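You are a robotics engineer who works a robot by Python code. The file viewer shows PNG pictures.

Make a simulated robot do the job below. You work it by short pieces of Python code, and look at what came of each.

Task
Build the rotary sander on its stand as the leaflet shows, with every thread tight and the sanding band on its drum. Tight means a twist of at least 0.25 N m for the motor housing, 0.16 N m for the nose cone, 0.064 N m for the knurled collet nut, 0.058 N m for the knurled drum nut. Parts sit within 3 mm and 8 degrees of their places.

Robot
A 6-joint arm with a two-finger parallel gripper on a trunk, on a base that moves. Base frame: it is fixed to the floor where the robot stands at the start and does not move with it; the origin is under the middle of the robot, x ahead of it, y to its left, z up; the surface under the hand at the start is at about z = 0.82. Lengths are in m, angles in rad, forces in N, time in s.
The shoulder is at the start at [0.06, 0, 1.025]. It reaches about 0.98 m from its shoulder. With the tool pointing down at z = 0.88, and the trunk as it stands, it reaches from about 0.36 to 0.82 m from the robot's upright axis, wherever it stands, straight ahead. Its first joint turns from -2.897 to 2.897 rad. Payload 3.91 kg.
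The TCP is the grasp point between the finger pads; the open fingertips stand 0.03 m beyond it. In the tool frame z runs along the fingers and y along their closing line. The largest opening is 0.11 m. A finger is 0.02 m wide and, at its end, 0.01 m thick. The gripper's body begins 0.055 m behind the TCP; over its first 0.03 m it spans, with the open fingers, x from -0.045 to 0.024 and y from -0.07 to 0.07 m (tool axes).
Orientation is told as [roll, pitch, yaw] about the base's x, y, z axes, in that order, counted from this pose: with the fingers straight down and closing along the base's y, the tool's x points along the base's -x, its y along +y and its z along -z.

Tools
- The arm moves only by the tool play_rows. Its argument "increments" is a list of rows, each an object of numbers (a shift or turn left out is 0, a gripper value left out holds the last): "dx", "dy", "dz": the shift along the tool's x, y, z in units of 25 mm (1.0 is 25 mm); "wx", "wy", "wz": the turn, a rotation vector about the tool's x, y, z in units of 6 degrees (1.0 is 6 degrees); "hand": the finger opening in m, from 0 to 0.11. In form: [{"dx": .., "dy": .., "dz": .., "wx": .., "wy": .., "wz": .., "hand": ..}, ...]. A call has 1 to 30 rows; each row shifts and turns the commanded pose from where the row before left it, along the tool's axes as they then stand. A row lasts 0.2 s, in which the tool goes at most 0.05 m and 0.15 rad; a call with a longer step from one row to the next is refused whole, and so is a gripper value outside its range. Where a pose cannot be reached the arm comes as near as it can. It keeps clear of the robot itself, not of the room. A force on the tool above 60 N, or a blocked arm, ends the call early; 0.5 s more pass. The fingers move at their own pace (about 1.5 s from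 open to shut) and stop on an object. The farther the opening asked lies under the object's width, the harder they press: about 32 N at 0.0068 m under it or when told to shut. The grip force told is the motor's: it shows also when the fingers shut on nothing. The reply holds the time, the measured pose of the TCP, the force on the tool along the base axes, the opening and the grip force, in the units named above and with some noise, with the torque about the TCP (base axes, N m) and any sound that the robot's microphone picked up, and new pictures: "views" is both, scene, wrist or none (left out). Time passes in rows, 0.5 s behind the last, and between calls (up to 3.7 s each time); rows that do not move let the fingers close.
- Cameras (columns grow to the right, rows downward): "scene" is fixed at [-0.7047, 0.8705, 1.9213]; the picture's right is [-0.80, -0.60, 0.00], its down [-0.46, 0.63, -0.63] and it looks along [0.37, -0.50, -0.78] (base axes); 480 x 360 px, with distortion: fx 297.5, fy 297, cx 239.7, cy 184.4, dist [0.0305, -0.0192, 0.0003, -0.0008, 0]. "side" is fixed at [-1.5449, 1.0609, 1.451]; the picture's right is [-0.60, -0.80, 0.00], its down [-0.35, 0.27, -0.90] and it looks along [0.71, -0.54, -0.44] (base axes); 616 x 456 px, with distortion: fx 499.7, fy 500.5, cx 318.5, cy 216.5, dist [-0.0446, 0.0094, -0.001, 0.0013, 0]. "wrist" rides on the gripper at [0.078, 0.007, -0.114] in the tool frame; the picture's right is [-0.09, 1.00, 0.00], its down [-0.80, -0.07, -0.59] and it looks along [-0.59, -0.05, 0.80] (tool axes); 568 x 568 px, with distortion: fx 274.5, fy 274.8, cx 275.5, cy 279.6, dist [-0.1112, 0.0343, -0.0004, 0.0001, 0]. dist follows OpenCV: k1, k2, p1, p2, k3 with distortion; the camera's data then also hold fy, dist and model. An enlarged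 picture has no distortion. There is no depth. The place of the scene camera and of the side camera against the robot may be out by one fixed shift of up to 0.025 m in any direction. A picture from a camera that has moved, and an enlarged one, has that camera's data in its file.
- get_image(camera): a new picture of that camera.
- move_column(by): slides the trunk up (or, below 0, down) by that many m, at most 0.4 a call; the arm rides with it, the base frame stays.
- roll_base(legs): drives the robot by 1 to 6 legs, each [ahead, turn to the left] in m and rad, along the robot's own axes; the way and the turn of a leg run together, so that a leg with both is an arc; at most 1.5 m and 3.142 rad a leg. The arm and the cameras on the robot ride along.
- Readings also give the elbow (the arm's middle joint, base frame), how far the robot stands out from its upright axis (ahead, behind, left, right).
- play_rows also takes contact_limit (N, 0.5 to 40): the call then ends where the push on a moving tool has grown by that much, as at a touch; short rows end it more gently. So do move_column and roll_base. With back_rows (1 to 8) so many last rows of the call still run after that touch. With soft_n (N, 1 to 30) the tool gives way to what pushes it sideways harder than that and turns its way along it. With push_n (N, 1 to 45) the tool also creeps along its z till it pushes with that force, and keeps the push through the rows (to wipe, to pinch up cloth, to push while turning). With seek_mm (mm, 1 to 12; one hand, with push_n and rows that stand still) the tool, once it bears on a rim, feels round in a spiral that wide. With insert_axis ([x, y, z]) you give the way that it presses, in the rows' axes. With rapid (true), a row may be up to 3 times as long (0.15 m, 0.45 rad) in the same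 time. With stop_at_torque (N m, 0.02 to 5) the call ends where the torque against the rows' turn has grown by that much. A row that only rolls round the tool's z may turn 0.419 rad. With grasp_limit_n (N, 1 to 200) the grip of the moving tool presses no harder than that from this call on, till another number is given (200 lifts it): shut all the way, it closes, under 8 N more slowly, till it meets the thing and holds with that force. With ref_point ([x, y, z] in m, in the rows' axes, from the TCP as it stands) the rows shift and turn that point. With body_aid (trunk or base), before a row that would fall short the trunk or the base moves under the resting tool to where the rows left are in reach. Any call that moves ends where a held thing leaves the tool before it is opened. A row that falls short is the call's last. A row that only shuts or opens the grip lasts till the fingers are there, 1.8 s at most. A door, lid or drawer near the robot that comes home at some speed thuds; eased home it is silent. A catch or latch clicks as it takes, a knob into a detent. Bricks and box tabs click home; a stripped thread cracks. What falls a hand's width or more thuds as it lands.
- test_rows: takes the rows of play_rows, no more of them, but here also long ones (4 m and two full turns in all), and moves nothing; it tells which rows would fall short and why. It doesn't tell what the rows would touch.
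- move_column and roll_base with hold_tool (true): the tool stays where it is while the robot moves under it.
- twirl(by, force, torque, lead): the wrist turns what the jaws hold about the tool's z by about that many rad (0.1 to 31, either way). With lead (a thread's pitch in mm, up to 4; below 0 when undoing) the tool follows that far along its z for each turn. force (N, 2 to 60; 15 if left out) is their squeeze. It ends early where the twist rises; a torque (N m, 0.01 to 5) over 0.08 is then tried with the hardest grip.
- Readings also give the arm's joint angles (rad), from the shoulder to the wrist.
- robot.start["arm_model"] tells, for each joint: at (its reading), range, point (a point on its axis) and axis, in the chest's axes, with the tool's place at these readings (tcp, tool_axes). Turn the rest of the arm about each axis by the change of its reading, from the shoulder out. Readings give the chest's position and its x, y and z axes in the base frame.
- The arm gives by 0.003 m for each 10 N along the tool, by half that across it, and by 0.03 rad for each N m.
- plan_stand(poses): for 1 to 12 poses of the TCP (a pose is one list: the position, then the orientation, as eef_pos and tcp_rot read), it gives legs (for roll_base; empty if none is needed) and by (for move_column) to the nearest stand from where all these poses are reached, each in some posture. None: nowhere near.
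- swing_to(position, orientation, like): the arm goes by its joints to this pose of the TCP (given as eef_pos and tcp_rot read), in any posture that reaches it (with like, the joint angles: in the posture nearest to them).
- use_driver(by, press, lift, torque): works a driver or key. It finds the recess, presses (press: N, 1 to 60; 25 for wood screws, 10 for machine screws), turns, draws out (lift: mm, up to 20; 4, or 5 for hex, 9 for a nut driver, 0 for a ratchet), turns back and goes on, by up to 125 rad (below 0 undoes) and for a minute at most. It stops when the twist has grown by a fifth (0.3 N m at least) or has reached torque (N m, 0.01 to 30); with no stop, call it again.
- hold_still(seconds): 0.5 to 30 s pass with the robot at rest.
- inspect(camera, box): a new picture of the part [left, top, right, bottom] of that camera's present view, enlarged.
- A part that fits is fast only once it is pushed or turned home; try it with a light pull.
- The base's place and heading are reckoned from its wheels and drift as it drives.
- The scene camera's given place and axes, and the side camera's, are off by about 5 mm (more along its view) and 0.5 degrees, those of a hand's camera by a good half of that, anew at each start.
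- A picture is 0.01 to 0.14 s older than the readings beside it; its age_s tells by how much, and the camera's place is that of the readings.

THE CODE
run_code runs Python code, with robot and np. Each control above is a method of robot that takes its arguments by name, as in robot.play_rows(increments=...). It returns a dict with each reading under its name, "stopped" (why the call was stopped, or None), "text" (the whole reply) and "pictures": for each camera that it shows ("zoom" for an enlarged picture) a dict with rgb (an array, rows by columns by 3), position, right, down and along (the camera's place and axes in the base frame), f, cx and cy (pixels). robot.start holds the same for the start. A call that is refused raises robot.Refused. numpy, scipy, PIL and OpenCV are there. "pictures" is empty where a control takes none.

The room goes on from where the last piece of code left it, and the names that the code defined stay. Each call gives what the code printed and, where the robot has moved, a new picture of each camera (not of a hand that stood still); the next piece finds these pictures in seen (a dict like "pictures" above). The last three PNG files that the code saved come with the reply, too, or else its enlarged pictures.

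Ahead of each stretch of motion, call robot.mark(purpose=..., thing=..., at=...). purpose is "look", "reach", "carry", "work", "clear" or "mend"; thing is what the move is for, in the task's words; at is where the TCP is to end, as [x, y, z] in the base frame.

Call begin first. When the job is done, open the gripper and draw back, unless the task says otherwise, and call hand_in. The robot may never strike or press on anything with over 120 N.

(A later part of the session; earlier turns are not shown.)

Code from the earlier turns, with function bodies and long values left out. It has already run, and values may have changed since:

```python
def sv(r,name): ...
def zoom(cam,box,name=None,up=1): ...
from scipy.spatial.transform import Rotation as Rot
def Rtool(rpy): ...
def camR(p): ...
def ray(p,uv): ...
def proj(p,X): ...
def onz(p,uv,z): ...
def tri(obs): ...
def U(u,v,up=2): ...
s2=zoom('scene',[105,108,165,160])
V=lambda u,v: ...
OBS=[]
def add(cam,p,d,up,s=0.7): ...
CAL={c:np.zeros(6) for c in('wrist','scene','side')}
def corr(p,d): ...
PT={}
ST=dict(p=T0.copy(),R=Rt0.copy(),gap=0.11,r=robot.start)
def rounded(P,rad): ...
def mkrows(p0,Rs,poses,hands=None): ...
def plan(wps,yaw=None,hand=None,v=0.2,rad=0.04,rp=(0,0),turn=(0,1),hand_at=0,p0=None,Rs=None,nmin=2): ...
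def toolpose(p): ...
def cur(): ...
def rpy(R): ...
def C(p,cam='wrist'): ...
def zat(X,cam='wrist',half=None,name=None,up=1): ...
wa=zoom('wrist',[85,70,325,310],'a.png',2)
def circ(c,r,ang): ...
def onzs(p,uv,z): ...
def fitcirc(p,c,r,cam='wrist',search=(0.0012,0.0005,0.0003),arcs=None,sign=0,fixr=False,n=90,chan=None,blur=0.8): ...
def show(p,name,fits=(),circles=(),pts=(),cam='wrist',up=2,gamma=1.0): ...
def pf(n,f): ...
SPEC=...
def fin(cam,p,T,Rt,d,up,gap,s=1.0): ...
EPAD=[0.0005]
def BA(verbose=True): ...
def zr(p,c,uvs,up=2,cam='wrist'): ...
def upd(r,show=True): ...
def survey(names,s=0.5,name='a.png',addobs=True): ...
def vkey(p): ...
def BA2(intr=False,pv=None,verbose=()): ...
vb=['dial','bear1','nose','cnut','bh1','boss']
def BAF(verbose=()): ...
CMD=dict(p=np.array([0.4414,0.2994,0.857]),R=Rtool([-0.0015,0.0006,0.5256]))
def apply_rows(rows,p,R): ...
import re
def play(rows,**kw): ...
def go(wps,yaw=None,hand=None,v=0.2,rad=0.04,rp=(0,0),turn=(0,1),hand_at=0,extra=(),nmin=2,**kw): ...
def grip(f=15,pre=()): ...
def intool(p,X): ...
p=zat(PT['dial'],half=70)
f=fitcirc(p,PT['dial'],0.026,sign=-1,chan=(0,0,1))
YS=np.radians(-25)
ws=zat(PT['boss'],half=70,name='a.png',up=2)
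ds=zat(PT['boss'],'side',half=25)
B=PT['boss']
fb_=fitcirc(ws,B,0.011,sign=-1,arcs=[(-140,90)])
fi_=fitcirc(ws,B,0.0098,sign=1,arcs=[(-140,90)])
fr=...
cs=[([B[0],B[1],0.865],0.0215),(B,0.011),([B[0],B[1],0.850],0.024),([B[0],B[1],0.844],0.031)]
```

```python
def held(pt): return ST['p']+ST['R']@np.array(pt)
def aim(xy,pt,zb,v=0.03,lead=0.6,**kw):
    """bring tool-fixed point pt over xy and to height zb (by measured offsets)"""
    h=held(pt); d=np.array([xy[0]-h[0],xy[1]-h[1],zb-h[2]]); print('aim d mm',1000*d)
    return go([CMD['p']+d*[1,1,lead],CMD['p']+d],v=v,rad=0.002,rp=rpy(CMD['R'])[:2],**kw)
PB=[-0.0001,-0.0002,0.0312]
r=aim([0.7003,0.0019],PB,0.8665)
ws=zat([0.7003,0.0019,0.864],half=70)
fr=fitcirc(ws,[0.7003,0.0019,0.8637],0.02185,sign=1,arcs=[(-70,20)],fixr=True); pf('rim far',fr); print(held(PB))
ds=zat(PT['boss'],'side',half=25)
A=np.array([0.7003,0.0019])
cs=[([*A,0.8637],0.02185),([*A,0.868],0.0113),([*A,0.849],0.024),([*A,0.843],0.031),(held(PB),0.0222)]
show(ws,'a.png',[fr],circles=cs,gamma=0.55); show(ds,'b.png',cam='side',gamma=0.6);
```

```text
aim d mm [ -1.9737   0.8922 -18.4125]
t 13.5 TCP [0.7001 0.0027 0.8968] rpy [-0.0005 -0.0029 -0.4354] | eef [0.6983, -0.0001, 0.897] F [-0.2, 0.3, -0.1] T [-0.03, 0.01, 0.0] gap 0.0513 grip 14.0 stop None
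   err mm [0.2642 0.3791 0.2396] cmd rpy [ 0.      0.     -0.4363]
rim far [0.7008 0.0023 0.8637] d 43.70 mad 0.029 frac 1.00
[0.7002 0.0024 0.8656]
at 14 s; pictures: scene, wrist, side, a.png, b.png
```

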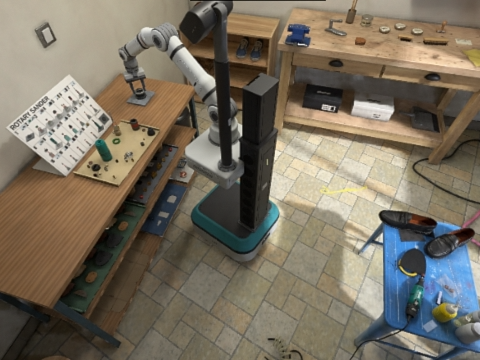

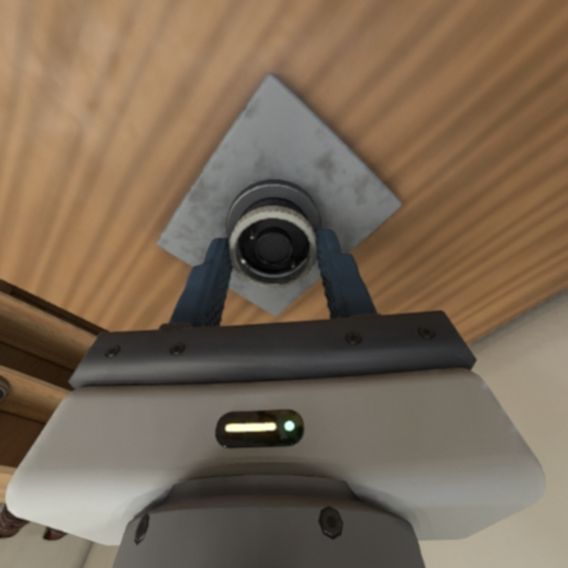

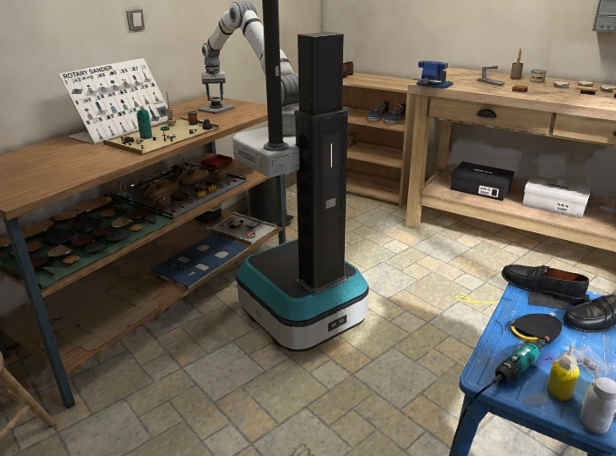

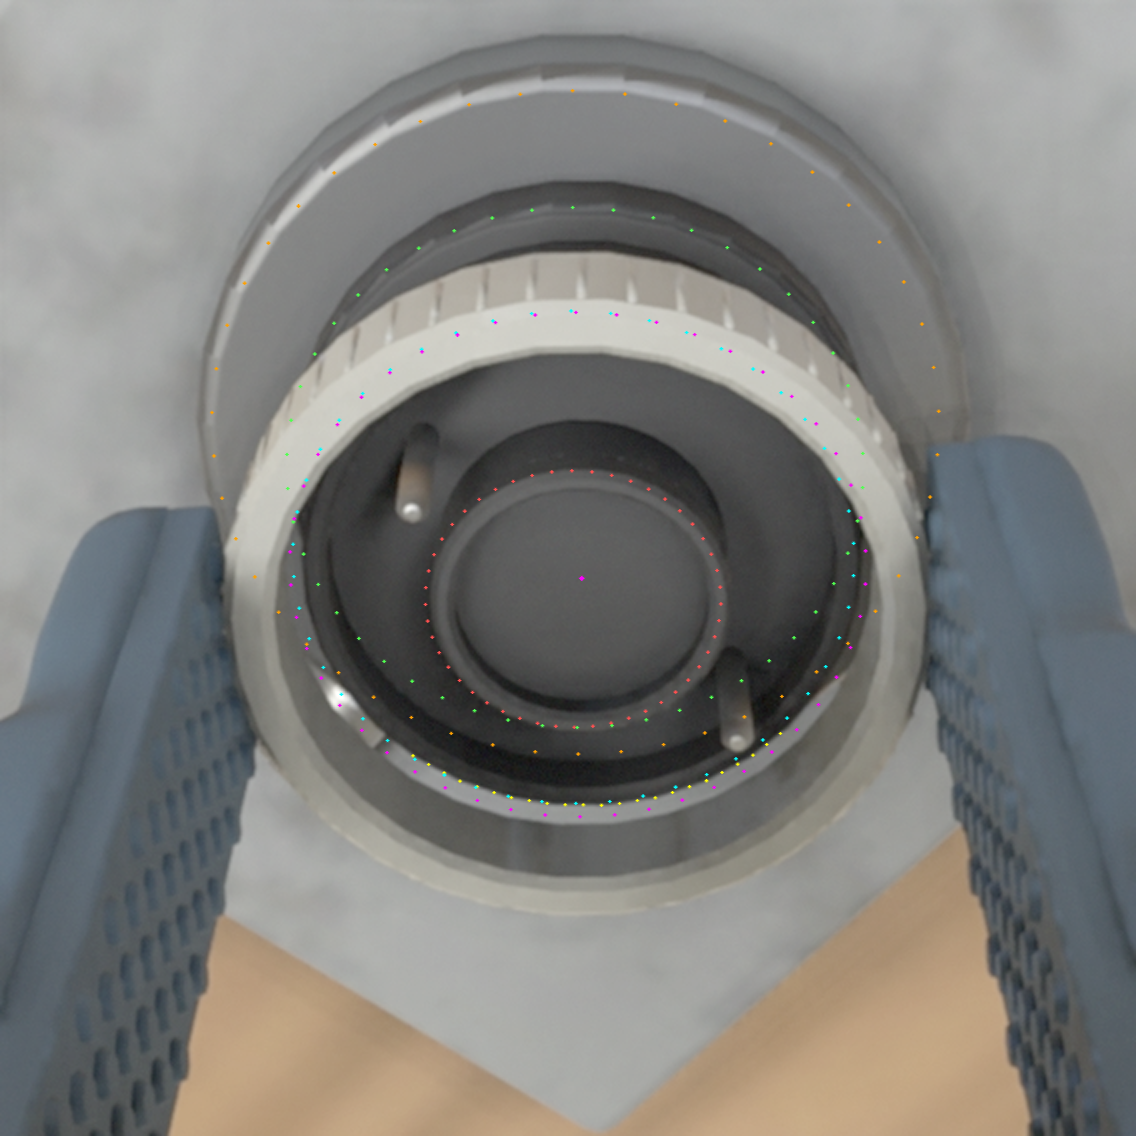

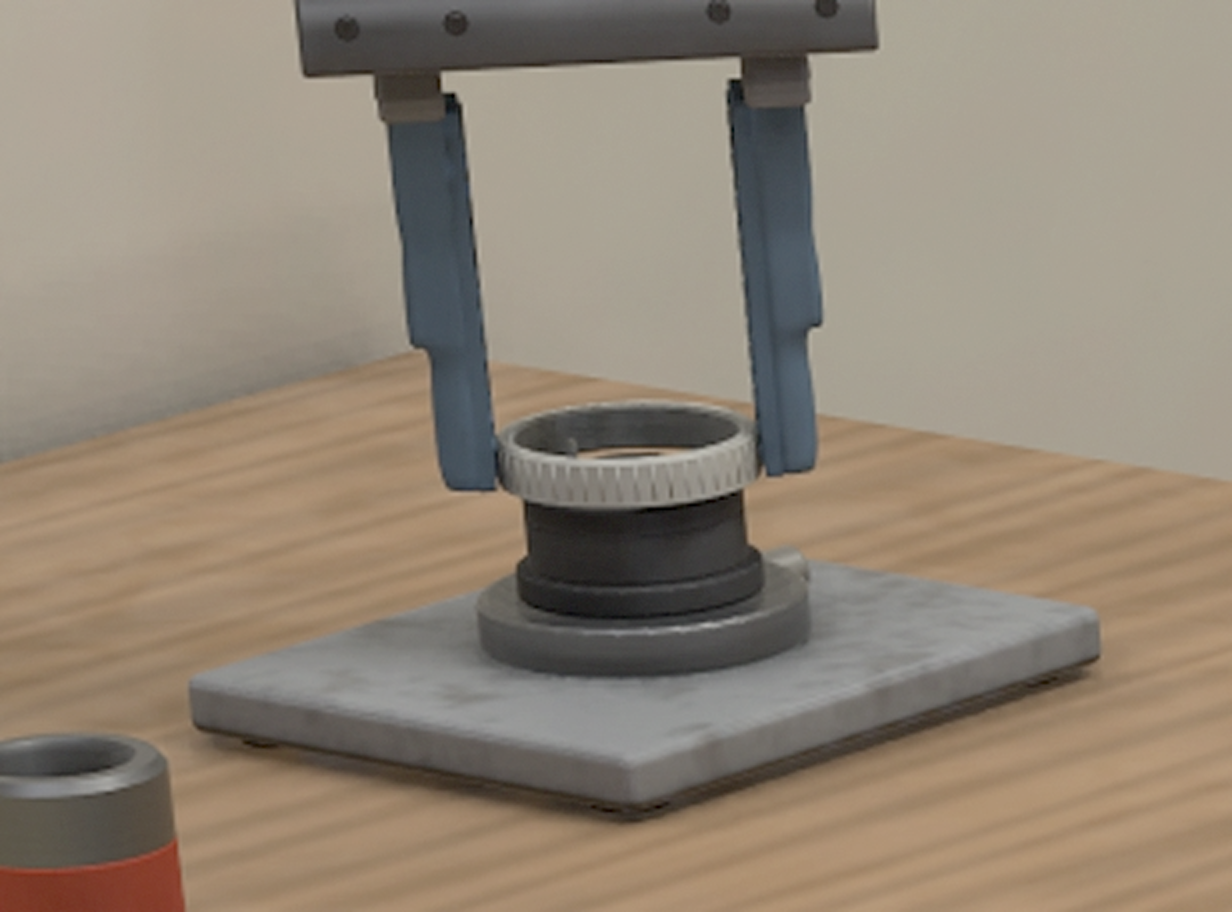

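```python
add('wrist',ws,dict(pinF=(737,743),pinN=(411,511)),2,1.0)
fb_=fitcirc(ws,[0.7008,0.0023,0.868],0.0113,sign=-1); pf('boss',fb_); OBS.append(('wrist',ws,'boss',fb_['uv'],0.5))
pN,pF=onz(C(ws),U(411,511),0.8708),onz(C(ws),U(737,743),0.8708); print(pN,pF,(pN+pF)/2,np.linalg.norm(pF-pN),np.degrees(np.arctan2(*(pF-pN)[1::-1])))
fi=fitcirc(ws,held(PB),0.0226,arcs=[(-65,15)]); pf('ring inner bottom',fi)
r=aim([0.7007,0.0023],PB,0.846,v=0.015,lead=0.05,contact_limit=4)
print(held(PB))
ds=zat(PT['boss'],'side',half=25,name='b.png',up=2);
```

```text
boss [0.7007 0.0024 0.868 ] d 23.02 mad 0.023 frac 0.90
[ 0.6863 -0.0035  0.8708] [0.7162 0.0075 0.8708] [0.7012 0.002  0.8708] 0.031921491111715224 20.15566197880921
ring inner bottom [0.7007 0.0023 0.8656] d 44.92 mad 0.020 frac 1.00
aim d mm [  0.5295  -0.095  -19.6276]
t 15.5 TCP [0.7009 0.0022 0.8796] rpy [-0.0021 -0.0013 -0.4342] | eef [0.6999, 0.0005, 0.8792] F [-0.2, 0.9, 2.9] T [-0.02, 0.02, -0.01] gap 0.0513 grip 14.9 stop None
   err mm [ 0.5404 -0.0323  2.6533] cmd rpy [ 0.      0.     -0.4363]
[0.7009 0.0019 0.8484]
at 16 s; pictures: scene, wrist, side, b.png
```

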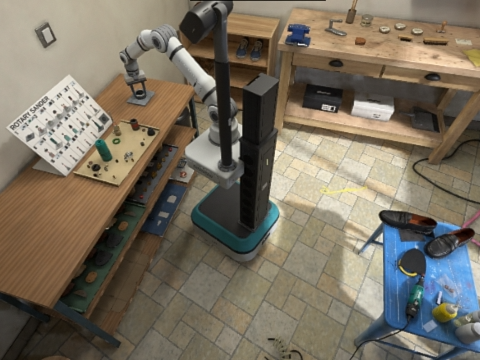

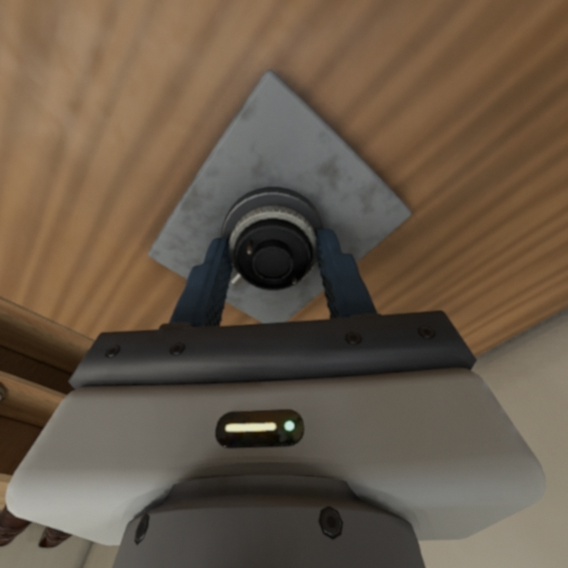

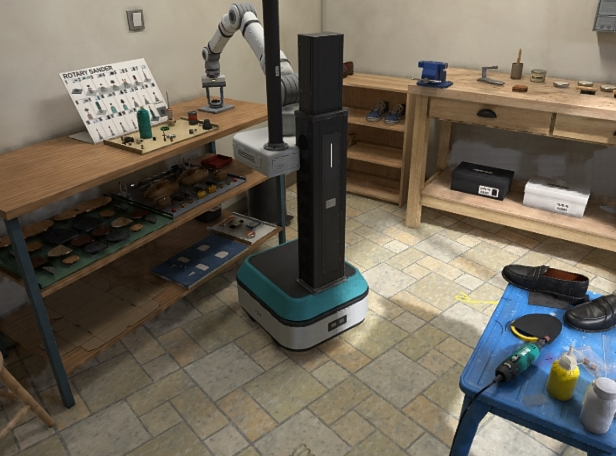

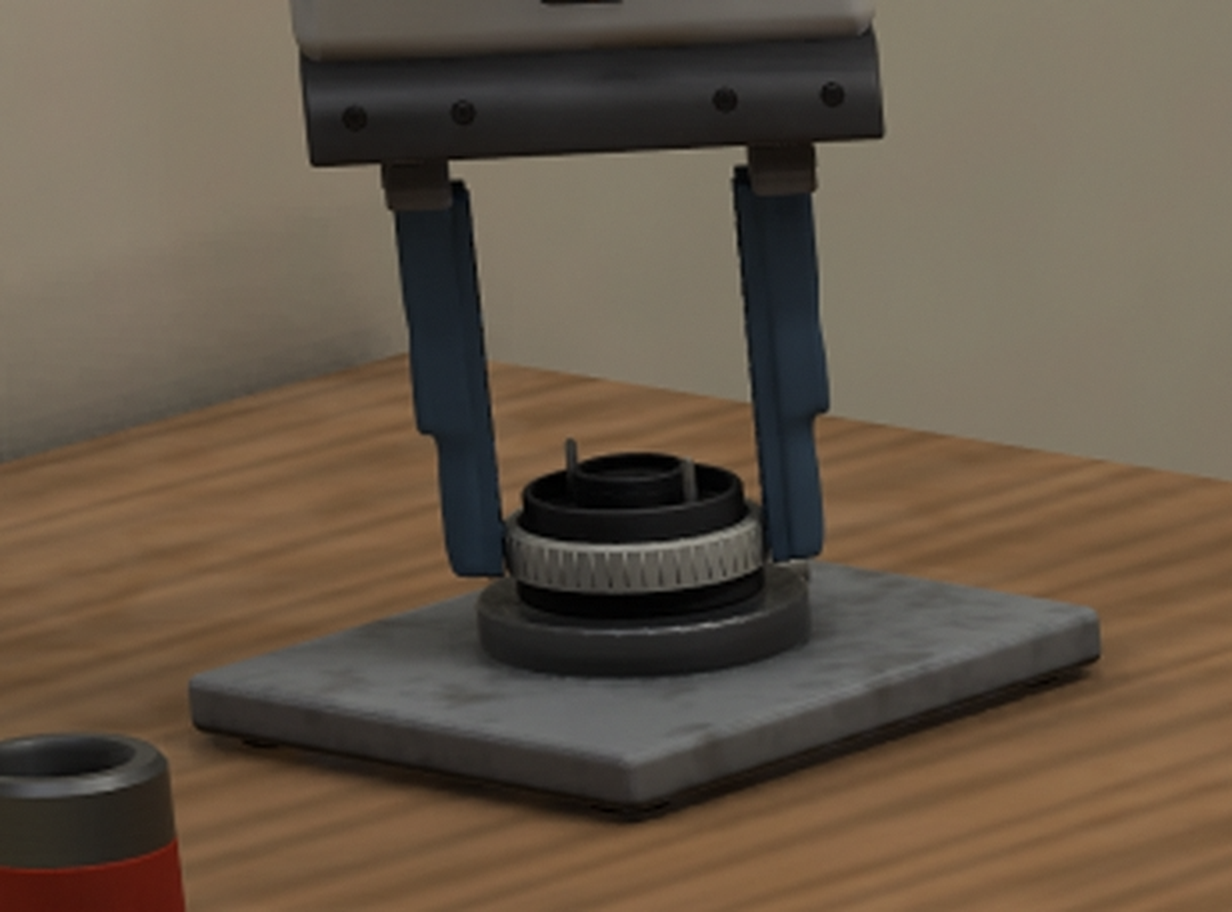

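```python
ws2=zat([0.7007,0.0023,0.864],half=55)
fb_=fitcirc(ws2,[0.7008,0.0023,0.868],0.0115,sign=-1); pf('boss',fb_); A=fb_['c'][:2]
show(ws2,'a.png',[fb_],circles=[([*A,0.8637],0.02185),([*A,0.8637],0.02),([*A,0.860],0.0115),([*A,0.860],0.02)],gamma=0.5)
print('boss base prev view',zr(ws,np.array([0.7007,0.0024,0.868]),[(470,470),(520,432),(580,420),(650,436),(700,478)]))
# board geometry from the hover view
fo=fitcirc(wa,[0.5103,0.342,0.835],0.0187,sign=-1,chan=(-.5,1,-.5),arcs=[(-60,110)]); pf('board outer far',fo)
fi=fitcirc(wa,[0.5103,0.342,0.835],0.012,sign=1,chan=(-.5,1,-.5),arcs=[(130,290)]); pf('board inner near',fi)
print(PT['bh1'],PT['bh2'],PT['arm'],PT['housing'])
print('board base',zr(wa,np.r_[(PT['bh1']+PT['bh2'])[:2]/2,0.835],[(866,1012),(900,977),(945,965),(990,977),(1022,1010)]))
```

```text
boss [0.7008 0.0018 0.868 ] d 23.10 mad 0.017 frac 1.00
boss base prev view (array([0.859 , 0.0111]), array([-0.05,  0.02, -0.01,  0.  ,  0.04]))
board outer far [0.51   0.3413 0.835 ] d 38.14 mad 0.054 frac 0.98
board inner near [0.51   0.3413 0.835 ] d 23.93 mad 0.016 frac 1.00
[0.4944 0.341  0.835 ] [0.5259 0.343  0.8352] [0.5499 0.2975 0.9739] [0.4504 0.4456 0.9404]
board base (array([0.8267, 0.0183]), array([ 0.32,  0.05,  0.18, -0.33, -0.21]))
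at 16 s; pictures: a.png
```

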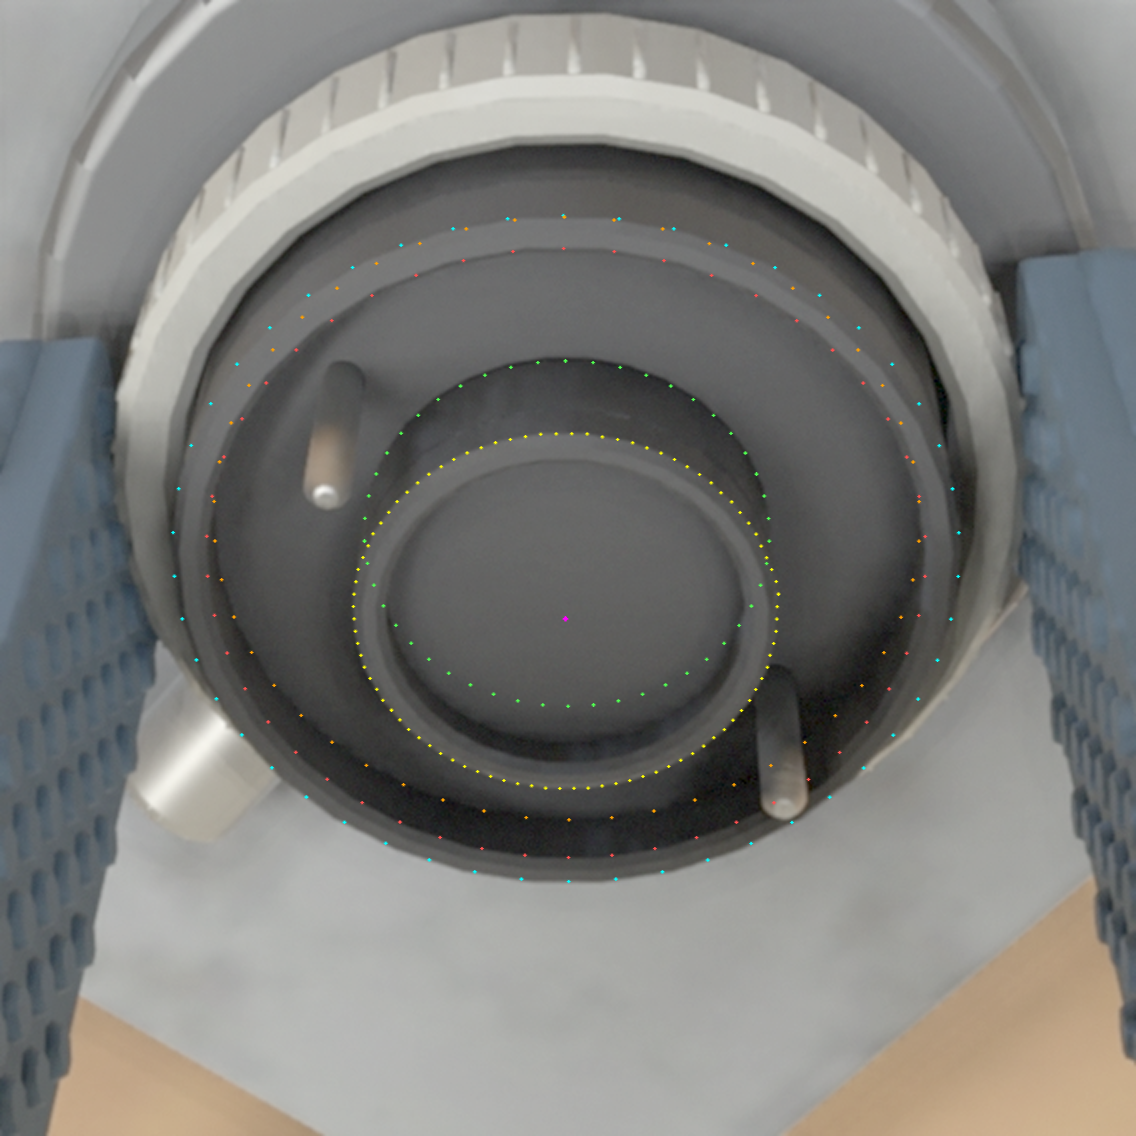

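```python
add('wrist',ws2,dict(pinF=(785,808),pinN=(325,496)),2,1.0); OBS.append(('wrist',ws2,'boss',fb_['uv'],0.5))
for z in (0.871,0.872,0.873):
    pN,pF=onz(C(ws2),U(325,496),z),onz(C(ws2),U(785,808),z); print(z,(pN+pF)/2,np.linalg.norm(pF-pN),np.degrees(np.arctan2(*(pF-pN)[1::-1])))
AX=np.array([0.7007,0.0021])
def release(gap): return play([dict(hand=gap)])
robot.mark(purpose='clear',thing='speed dial ring',at=[0.7007,0.0021,0.92])
release(0.058)
robot.mark(purpose='reach',thing='green circuit board',at=[0.5102,0.3418,0.8613])
r=go([[CMD['p'][0],CMD['p'][1],0.96],[0.60,0.19,1.035],[0.5102,0.3418,1.035],[0.5102,0.3418,0.885]],yaw=np.radians(97),hand=0.052,hand_at=0.2,v=0.25,turn=(0.06,0.72))
pb=zat([0.5102,0.3418,0.835],half=55,name='a.png',up=2)
zat(ST['p']+[0,0,0.04],'side',half=45,name='b.png',up=2);
```

```text
0.871 [0.7013 0.0015 0.871 ] 0.031841801498087706 20.46973087797628
0.872 [0.7007 0.0019 0.872 ] 0.031585839630784776 20.469730877976314
0.873 [0.7002 0.0022 0.873 ] 0.03132987776348184 20.469730877976335
t 16.1 TCP [0.7001 0.0011 0.8774] rpy [-0.0037 -0.0009 -0.4352] | eef [0.6997, 0.0007, 0.8792] F [-0.1, 0.9, -0.1] T [-0.01, -0.01, 0.0] gap 0.0582 grip 0.2 stop None
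  >> mean force: [-0.13, 0.27, 1.26]
   err mm [-0.21   -1.1431  0.4368] cmd rpy [ 0.      0.     -0.4363]
t 22.6 TCP [0.5103 0.3418 0.8842] rpy [ 0.006  -0.0029  1.6934] | eef [0.5097, 0.3396, 0.8849] F [0.6, 0.2, -0.6] T [-0.03, 0.0, -0.01] gap 0.0514 grip 0.2 stop None
   err mm [ 0.0725  0.0034 -0.8104] cmd rpy [0.    0.    1.693]
at 23 s; pictures: scene, wrist, side, a.png, b.png
```

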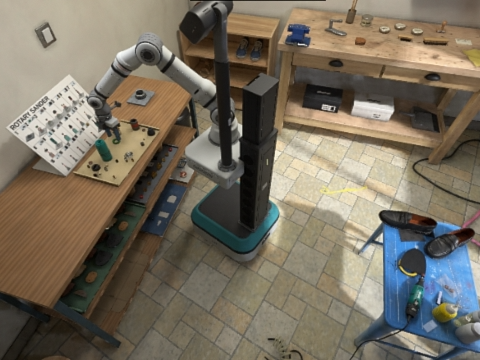

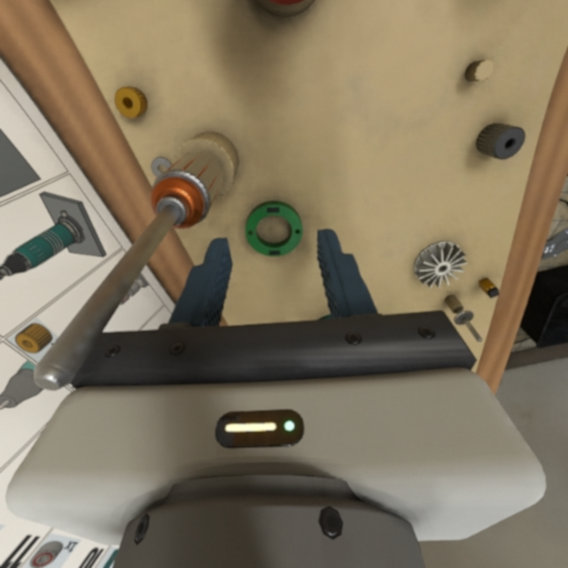

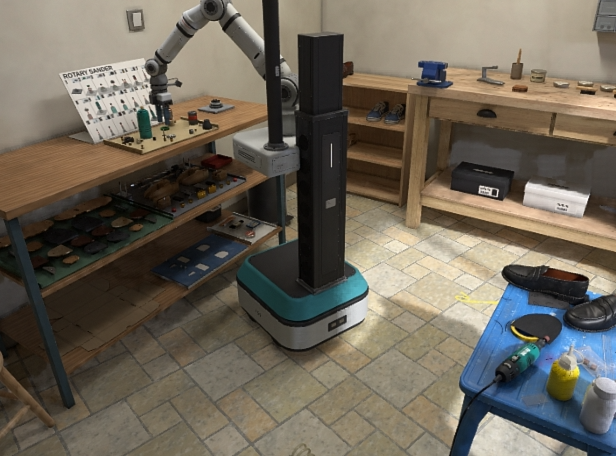

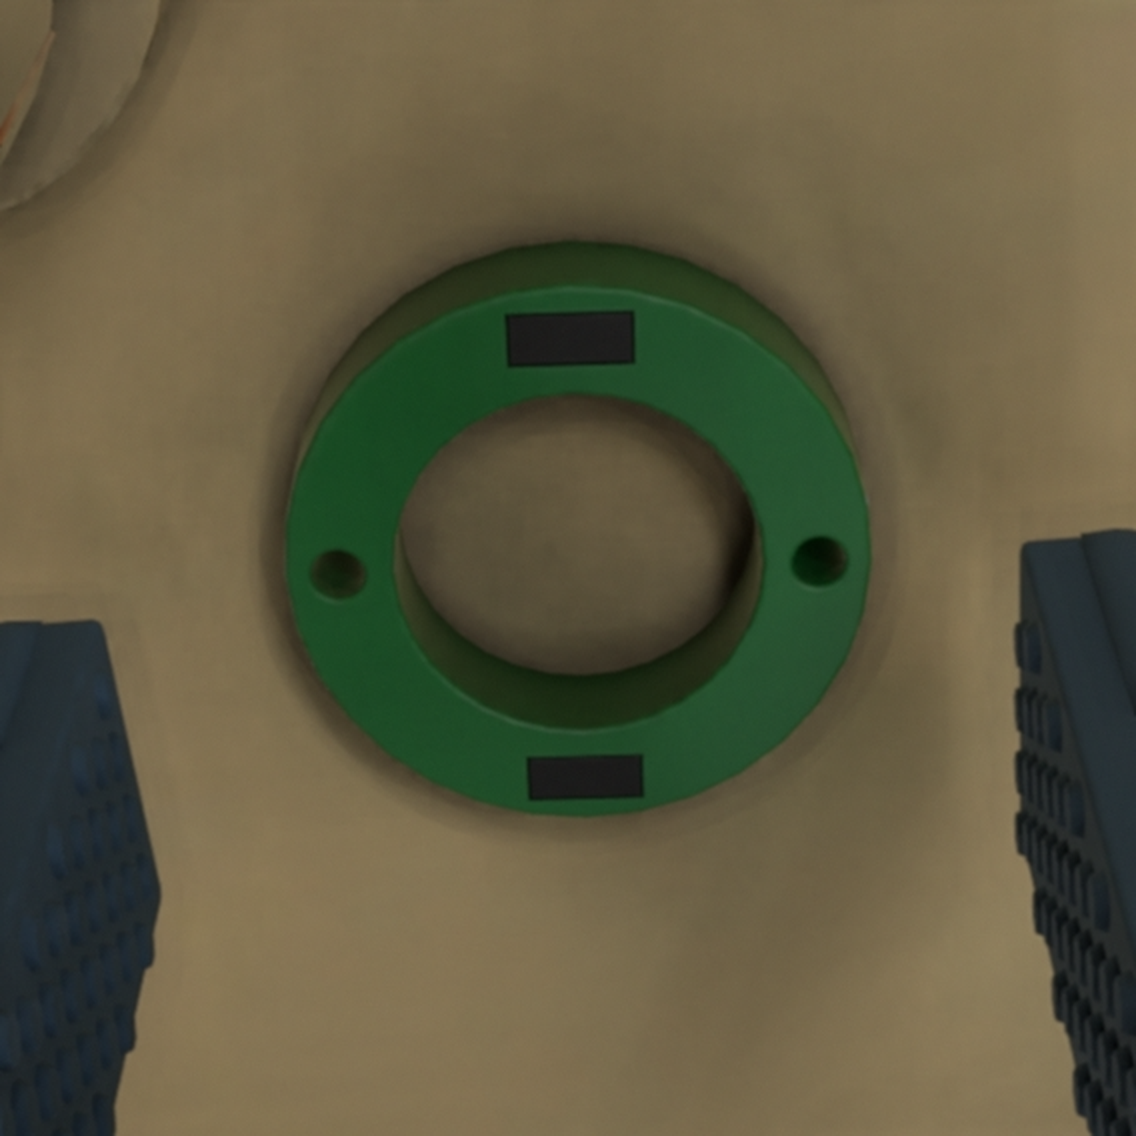

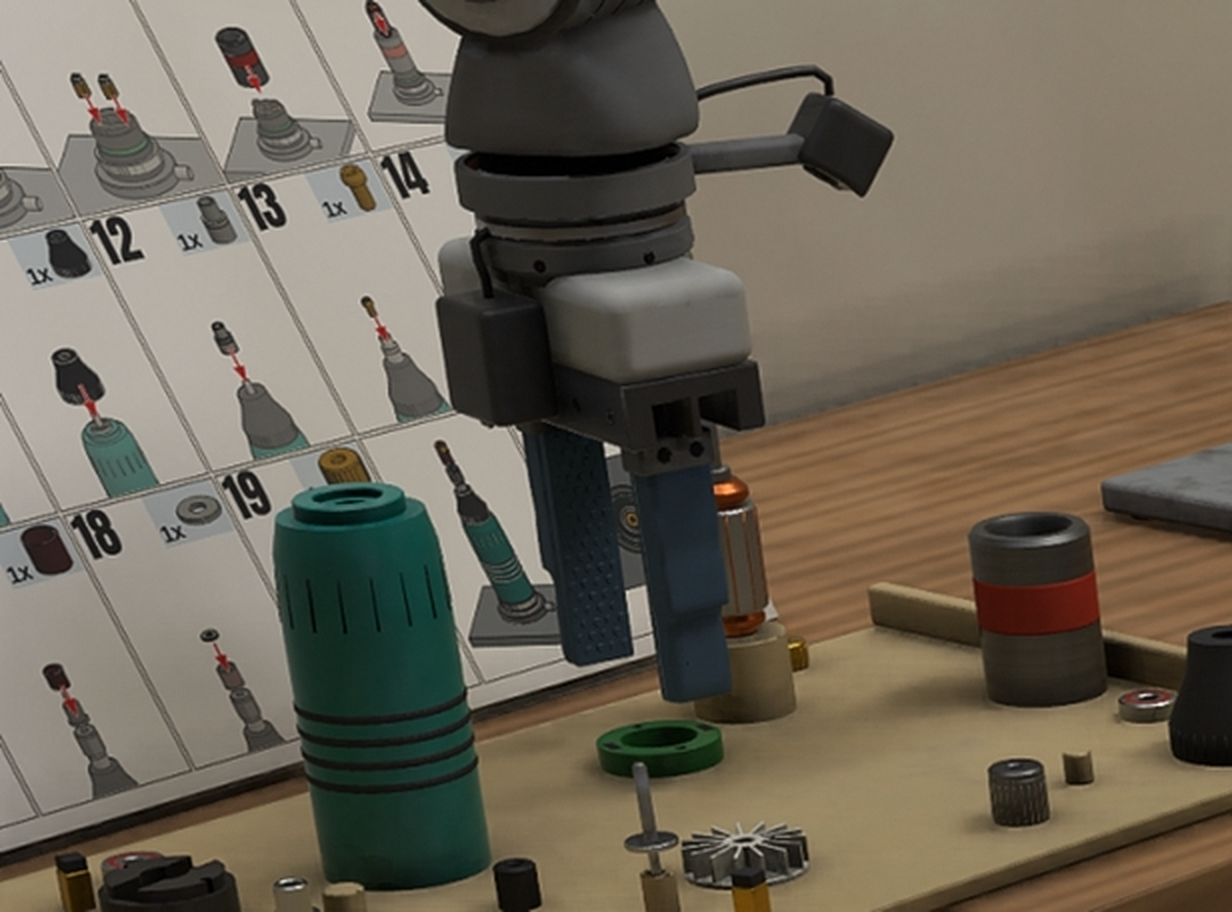

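```python
wl=zoom('wrist',[100,75,260,235],'b.png',2)
wt=zoom('wrist',[20,330,110,420],'c.png',1)
print('arm tip predicted',proj(C(ST['pic']),PT['arm']))
G=(-.5,1,-.5)
fo=fitcirc(pb,[0.5102,0.3418,0.835],0.019,sign=-1,chan=G,arcs=[(10,185)]); pf('board outer far',fo)
fi=fitcirc(pb,[0.5102,0.3418,0.835],0.012,sign=1,chan=G,arcs=[(210,345)]); pf('board inner near',fi)
H=[fitcirc(pb,onz(C(pb),U(*uv),0.835),0.00175,sign=1,chan=(0,1,0),search=(0.0004,0.0002)) for uv in((338,574),(820,561))]
for h in H: pf('hole',h)
print(np.degrees(np.arctan2(*(H[0]['c']-H[1]['c'])[1::-1])),np.linalg.norm(H[0]['c']-H[1]['c']))
OBS.append(('wrist',pb,'bh2',H[0]['uv'],0.7)); OBS.append(('wrist',pb,'bh1',H[1]['uv'],0.7))
SPEC['cnut']=(0.00775,dict(sign=-1,search=(0.0007,0.0003)))
survey(['cnut','fan'],name='a.png')
```

```text
arm tip predicted [ 50.2992 370.9974]
board outer far [0.5098 0.341  0.835 ] d 38.22 mad 0.020 frac 1.00
board inner near [0.5098 0.3409 0.835 ] d 24.17 mad 0.013 frac 1.00
hole [0.5255 0.3419 0.835 ] d 3.57 mad 0.028 frac 1.00
hole [0.494  0.3401 0.835 ] d 3.61 mad 0.025 frac 1.00
3.383407858042739 0.03158651627199402
cnut [0.382  0.2773 0.8431] d 15.88 mad 0.111 frac 0.69
    off mm [ 0.0755 -0.0298]
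fan [0.382  0.3653 0.8367] d 6.53 mad 0.011 frac 1.00
    off mm [-0.645 -0.588]
at 23 s; pictures: b.png, c.png, a.png
```

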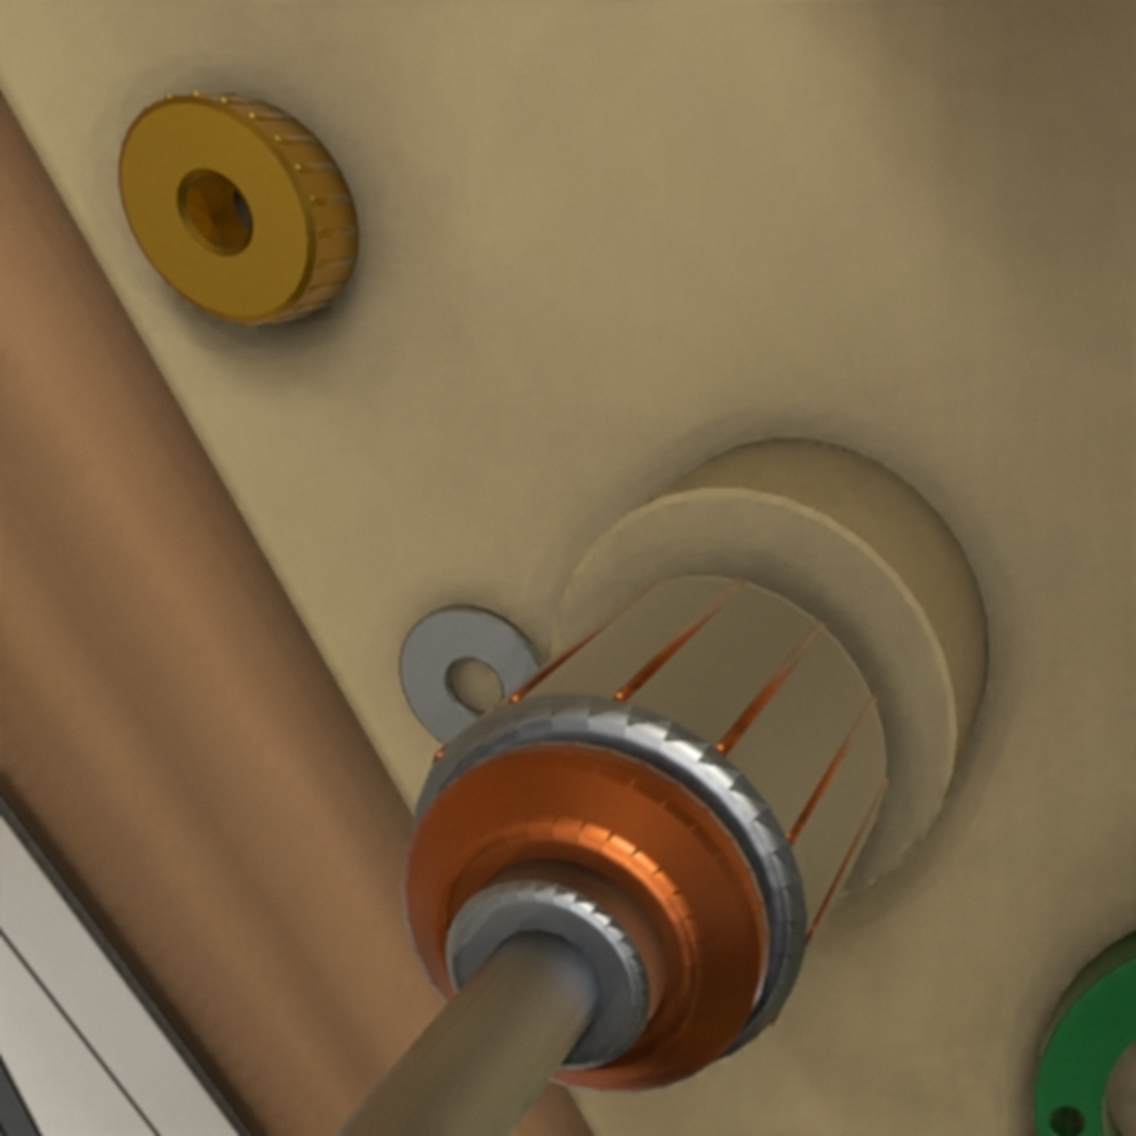

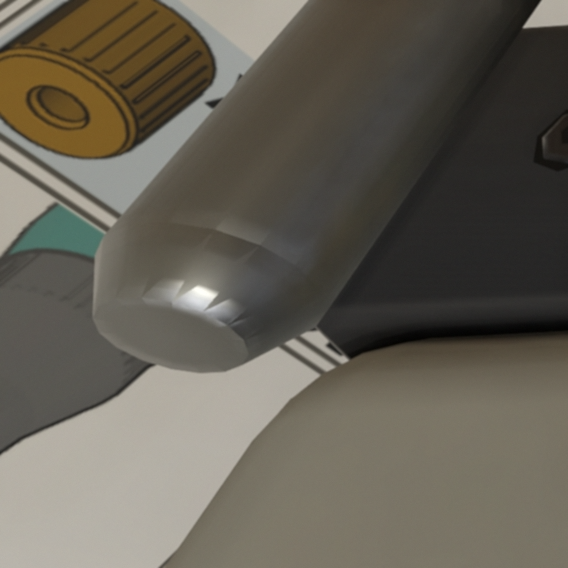

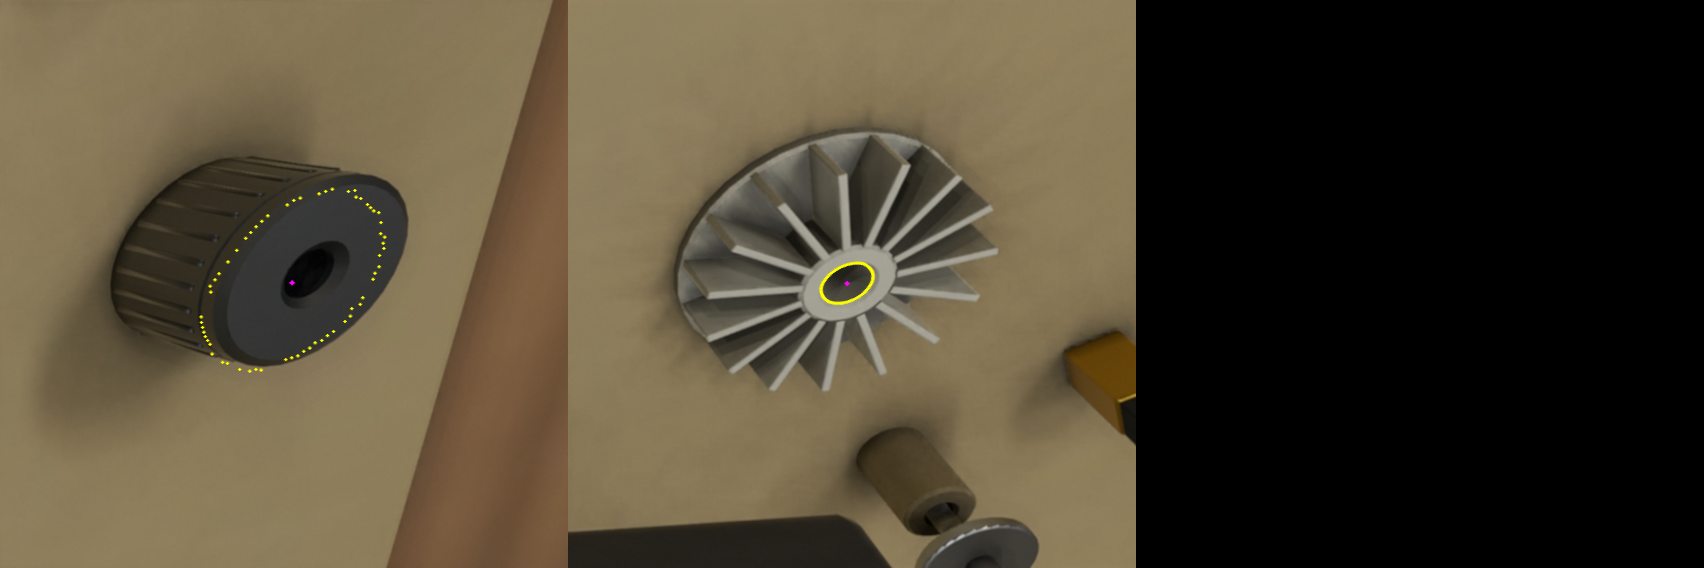

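```python
p=zat(PT['cnut']); f=fitcirc(p,onz(C(p),(315,274),PT['cnut'][2]),0.00775,sign=1,search=(0.0003,0.0002)); pf('cnut',f); OBS.append(('wrist',p,'cnut',np.array([315.,274]),1.5))
add('wrist',wt,dict(arm=(171,338)),1,3); add('wrist',wl,dict(dnut=(215,211),washer=(475,685)),2,1)
add('scene',s2,dict(washer=(234,420)),2.5,1.5)
BAF(['arm','dnut','washer','bh1','bh2','cnut','boss','pinF','pinN'])
fo=fitcirc(pb,[0.5102,0.3418,0.835],0.019,sign=-1,chan=G,arcs=[(10,185)]); pf('board outer far',fo)
PB=[0,0,0.03]
r=aim(fo['c'][:2],PB,0.8313,v=0.04)
pb2=zat(fo['c'],half=60); fo=fitcirc(pb2,fo['c'],0.019,sign=-1,chan=G,arcs=[(30,165)]); pf('board',fo); print(intool(pb2,fo['c']))
fi=fitcirc(pb2,fo['c'],0.012,sign=1,chan=G,arcs=[(210,345)]); pf('board inner near',fi)
show(pb2,'a.png',[fo,fi]); zat(ST['p']-[0,0,0.02],'side',half=25,name='b.png',up=2);
```

```text
cnut [0.38   0.2762 0.8431] d 15.47 mad 0.057 frac 0.57
cost 29.70732964259798 wrist [ 0.0016 -0.0039 -0.0044 -0.0046 -0.0019  0.0015] pad 0.0010728877477356824 intr [-0.  0.  0.]
[[ 0.     -0.0001 -0.0001  0.0005 -0.0003 -0.0007]
 [-0.0001  0.0004 -0.0001  0.001   0.0002 -0.0002]
 [ 0.0004  0.0001  0.0001  0.0001 -0.0002 -0.    ]
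 [-0.0001 -0.0003 -0.     -0.0002  0.0002  0.0002]
 [ 0.0002  0.0008 -0.0005  0.0023 -0.0008  0.0023]
 [-0.0002  0.0001 -0.0001  0.0001 -0.0001 -0.0002]
 [-0.0001 -0.0001  0.0006 -0.0017  0.0011 -0.0008]]
big wrist brush2 [1.3283 2.5338]
{'arm': array([0.5486, 0.298 , 0.9755]), 'dnut': array([0.588 , 0.2672, 0.8376]), 'washer': array([0.5801, 0.3035, 0.8274]), 'bh1': array([0.4944, 0.3407, 0.8352]), 'bh2': array([0.5257, 0.3425, 0.8354]), 'cnut': array([0.382 , 0.2772, 0.8437]), 'boss': array([0.7004, 0.0022, 0.8683]), 'pinF': array([0.7158, 0.0073, 0.871 ]), 'pinN': array([ 0.6861, -0.0037,  0.871 ])}
board outer far [0.5098 0.341  0.835 ] d 38.09 mad 0.020 frac 1.00
aim d mm [ -0.3039  -0.8431 -22.8903]
t 23.7 TCP [0.5097 0.3419 0.8638] rpy [ 0.0031 -0.0024  1.6957] | eef [0.5088, 0.3392, 0.8649] F [-1.3, -1.0, -0.2] T [0.01, -0.02, -0.04] gap 0.0514 grip 0.1 stop None
   err mm [-0.178   0.9203  1.6575] cmd rpy [0.    0.    1.693]
board [0.5096 0.3416 0.835 ] d 38.20 mad 0.018 frac 1.00
[0.0003 0.0001 0.0288]
board inner near [0.5096 0.3416 0.835 ] d 24.17 mad 0.014 frac 1.00
at 24 s; pictures: scene, wrist, side, a.png, b.png
```

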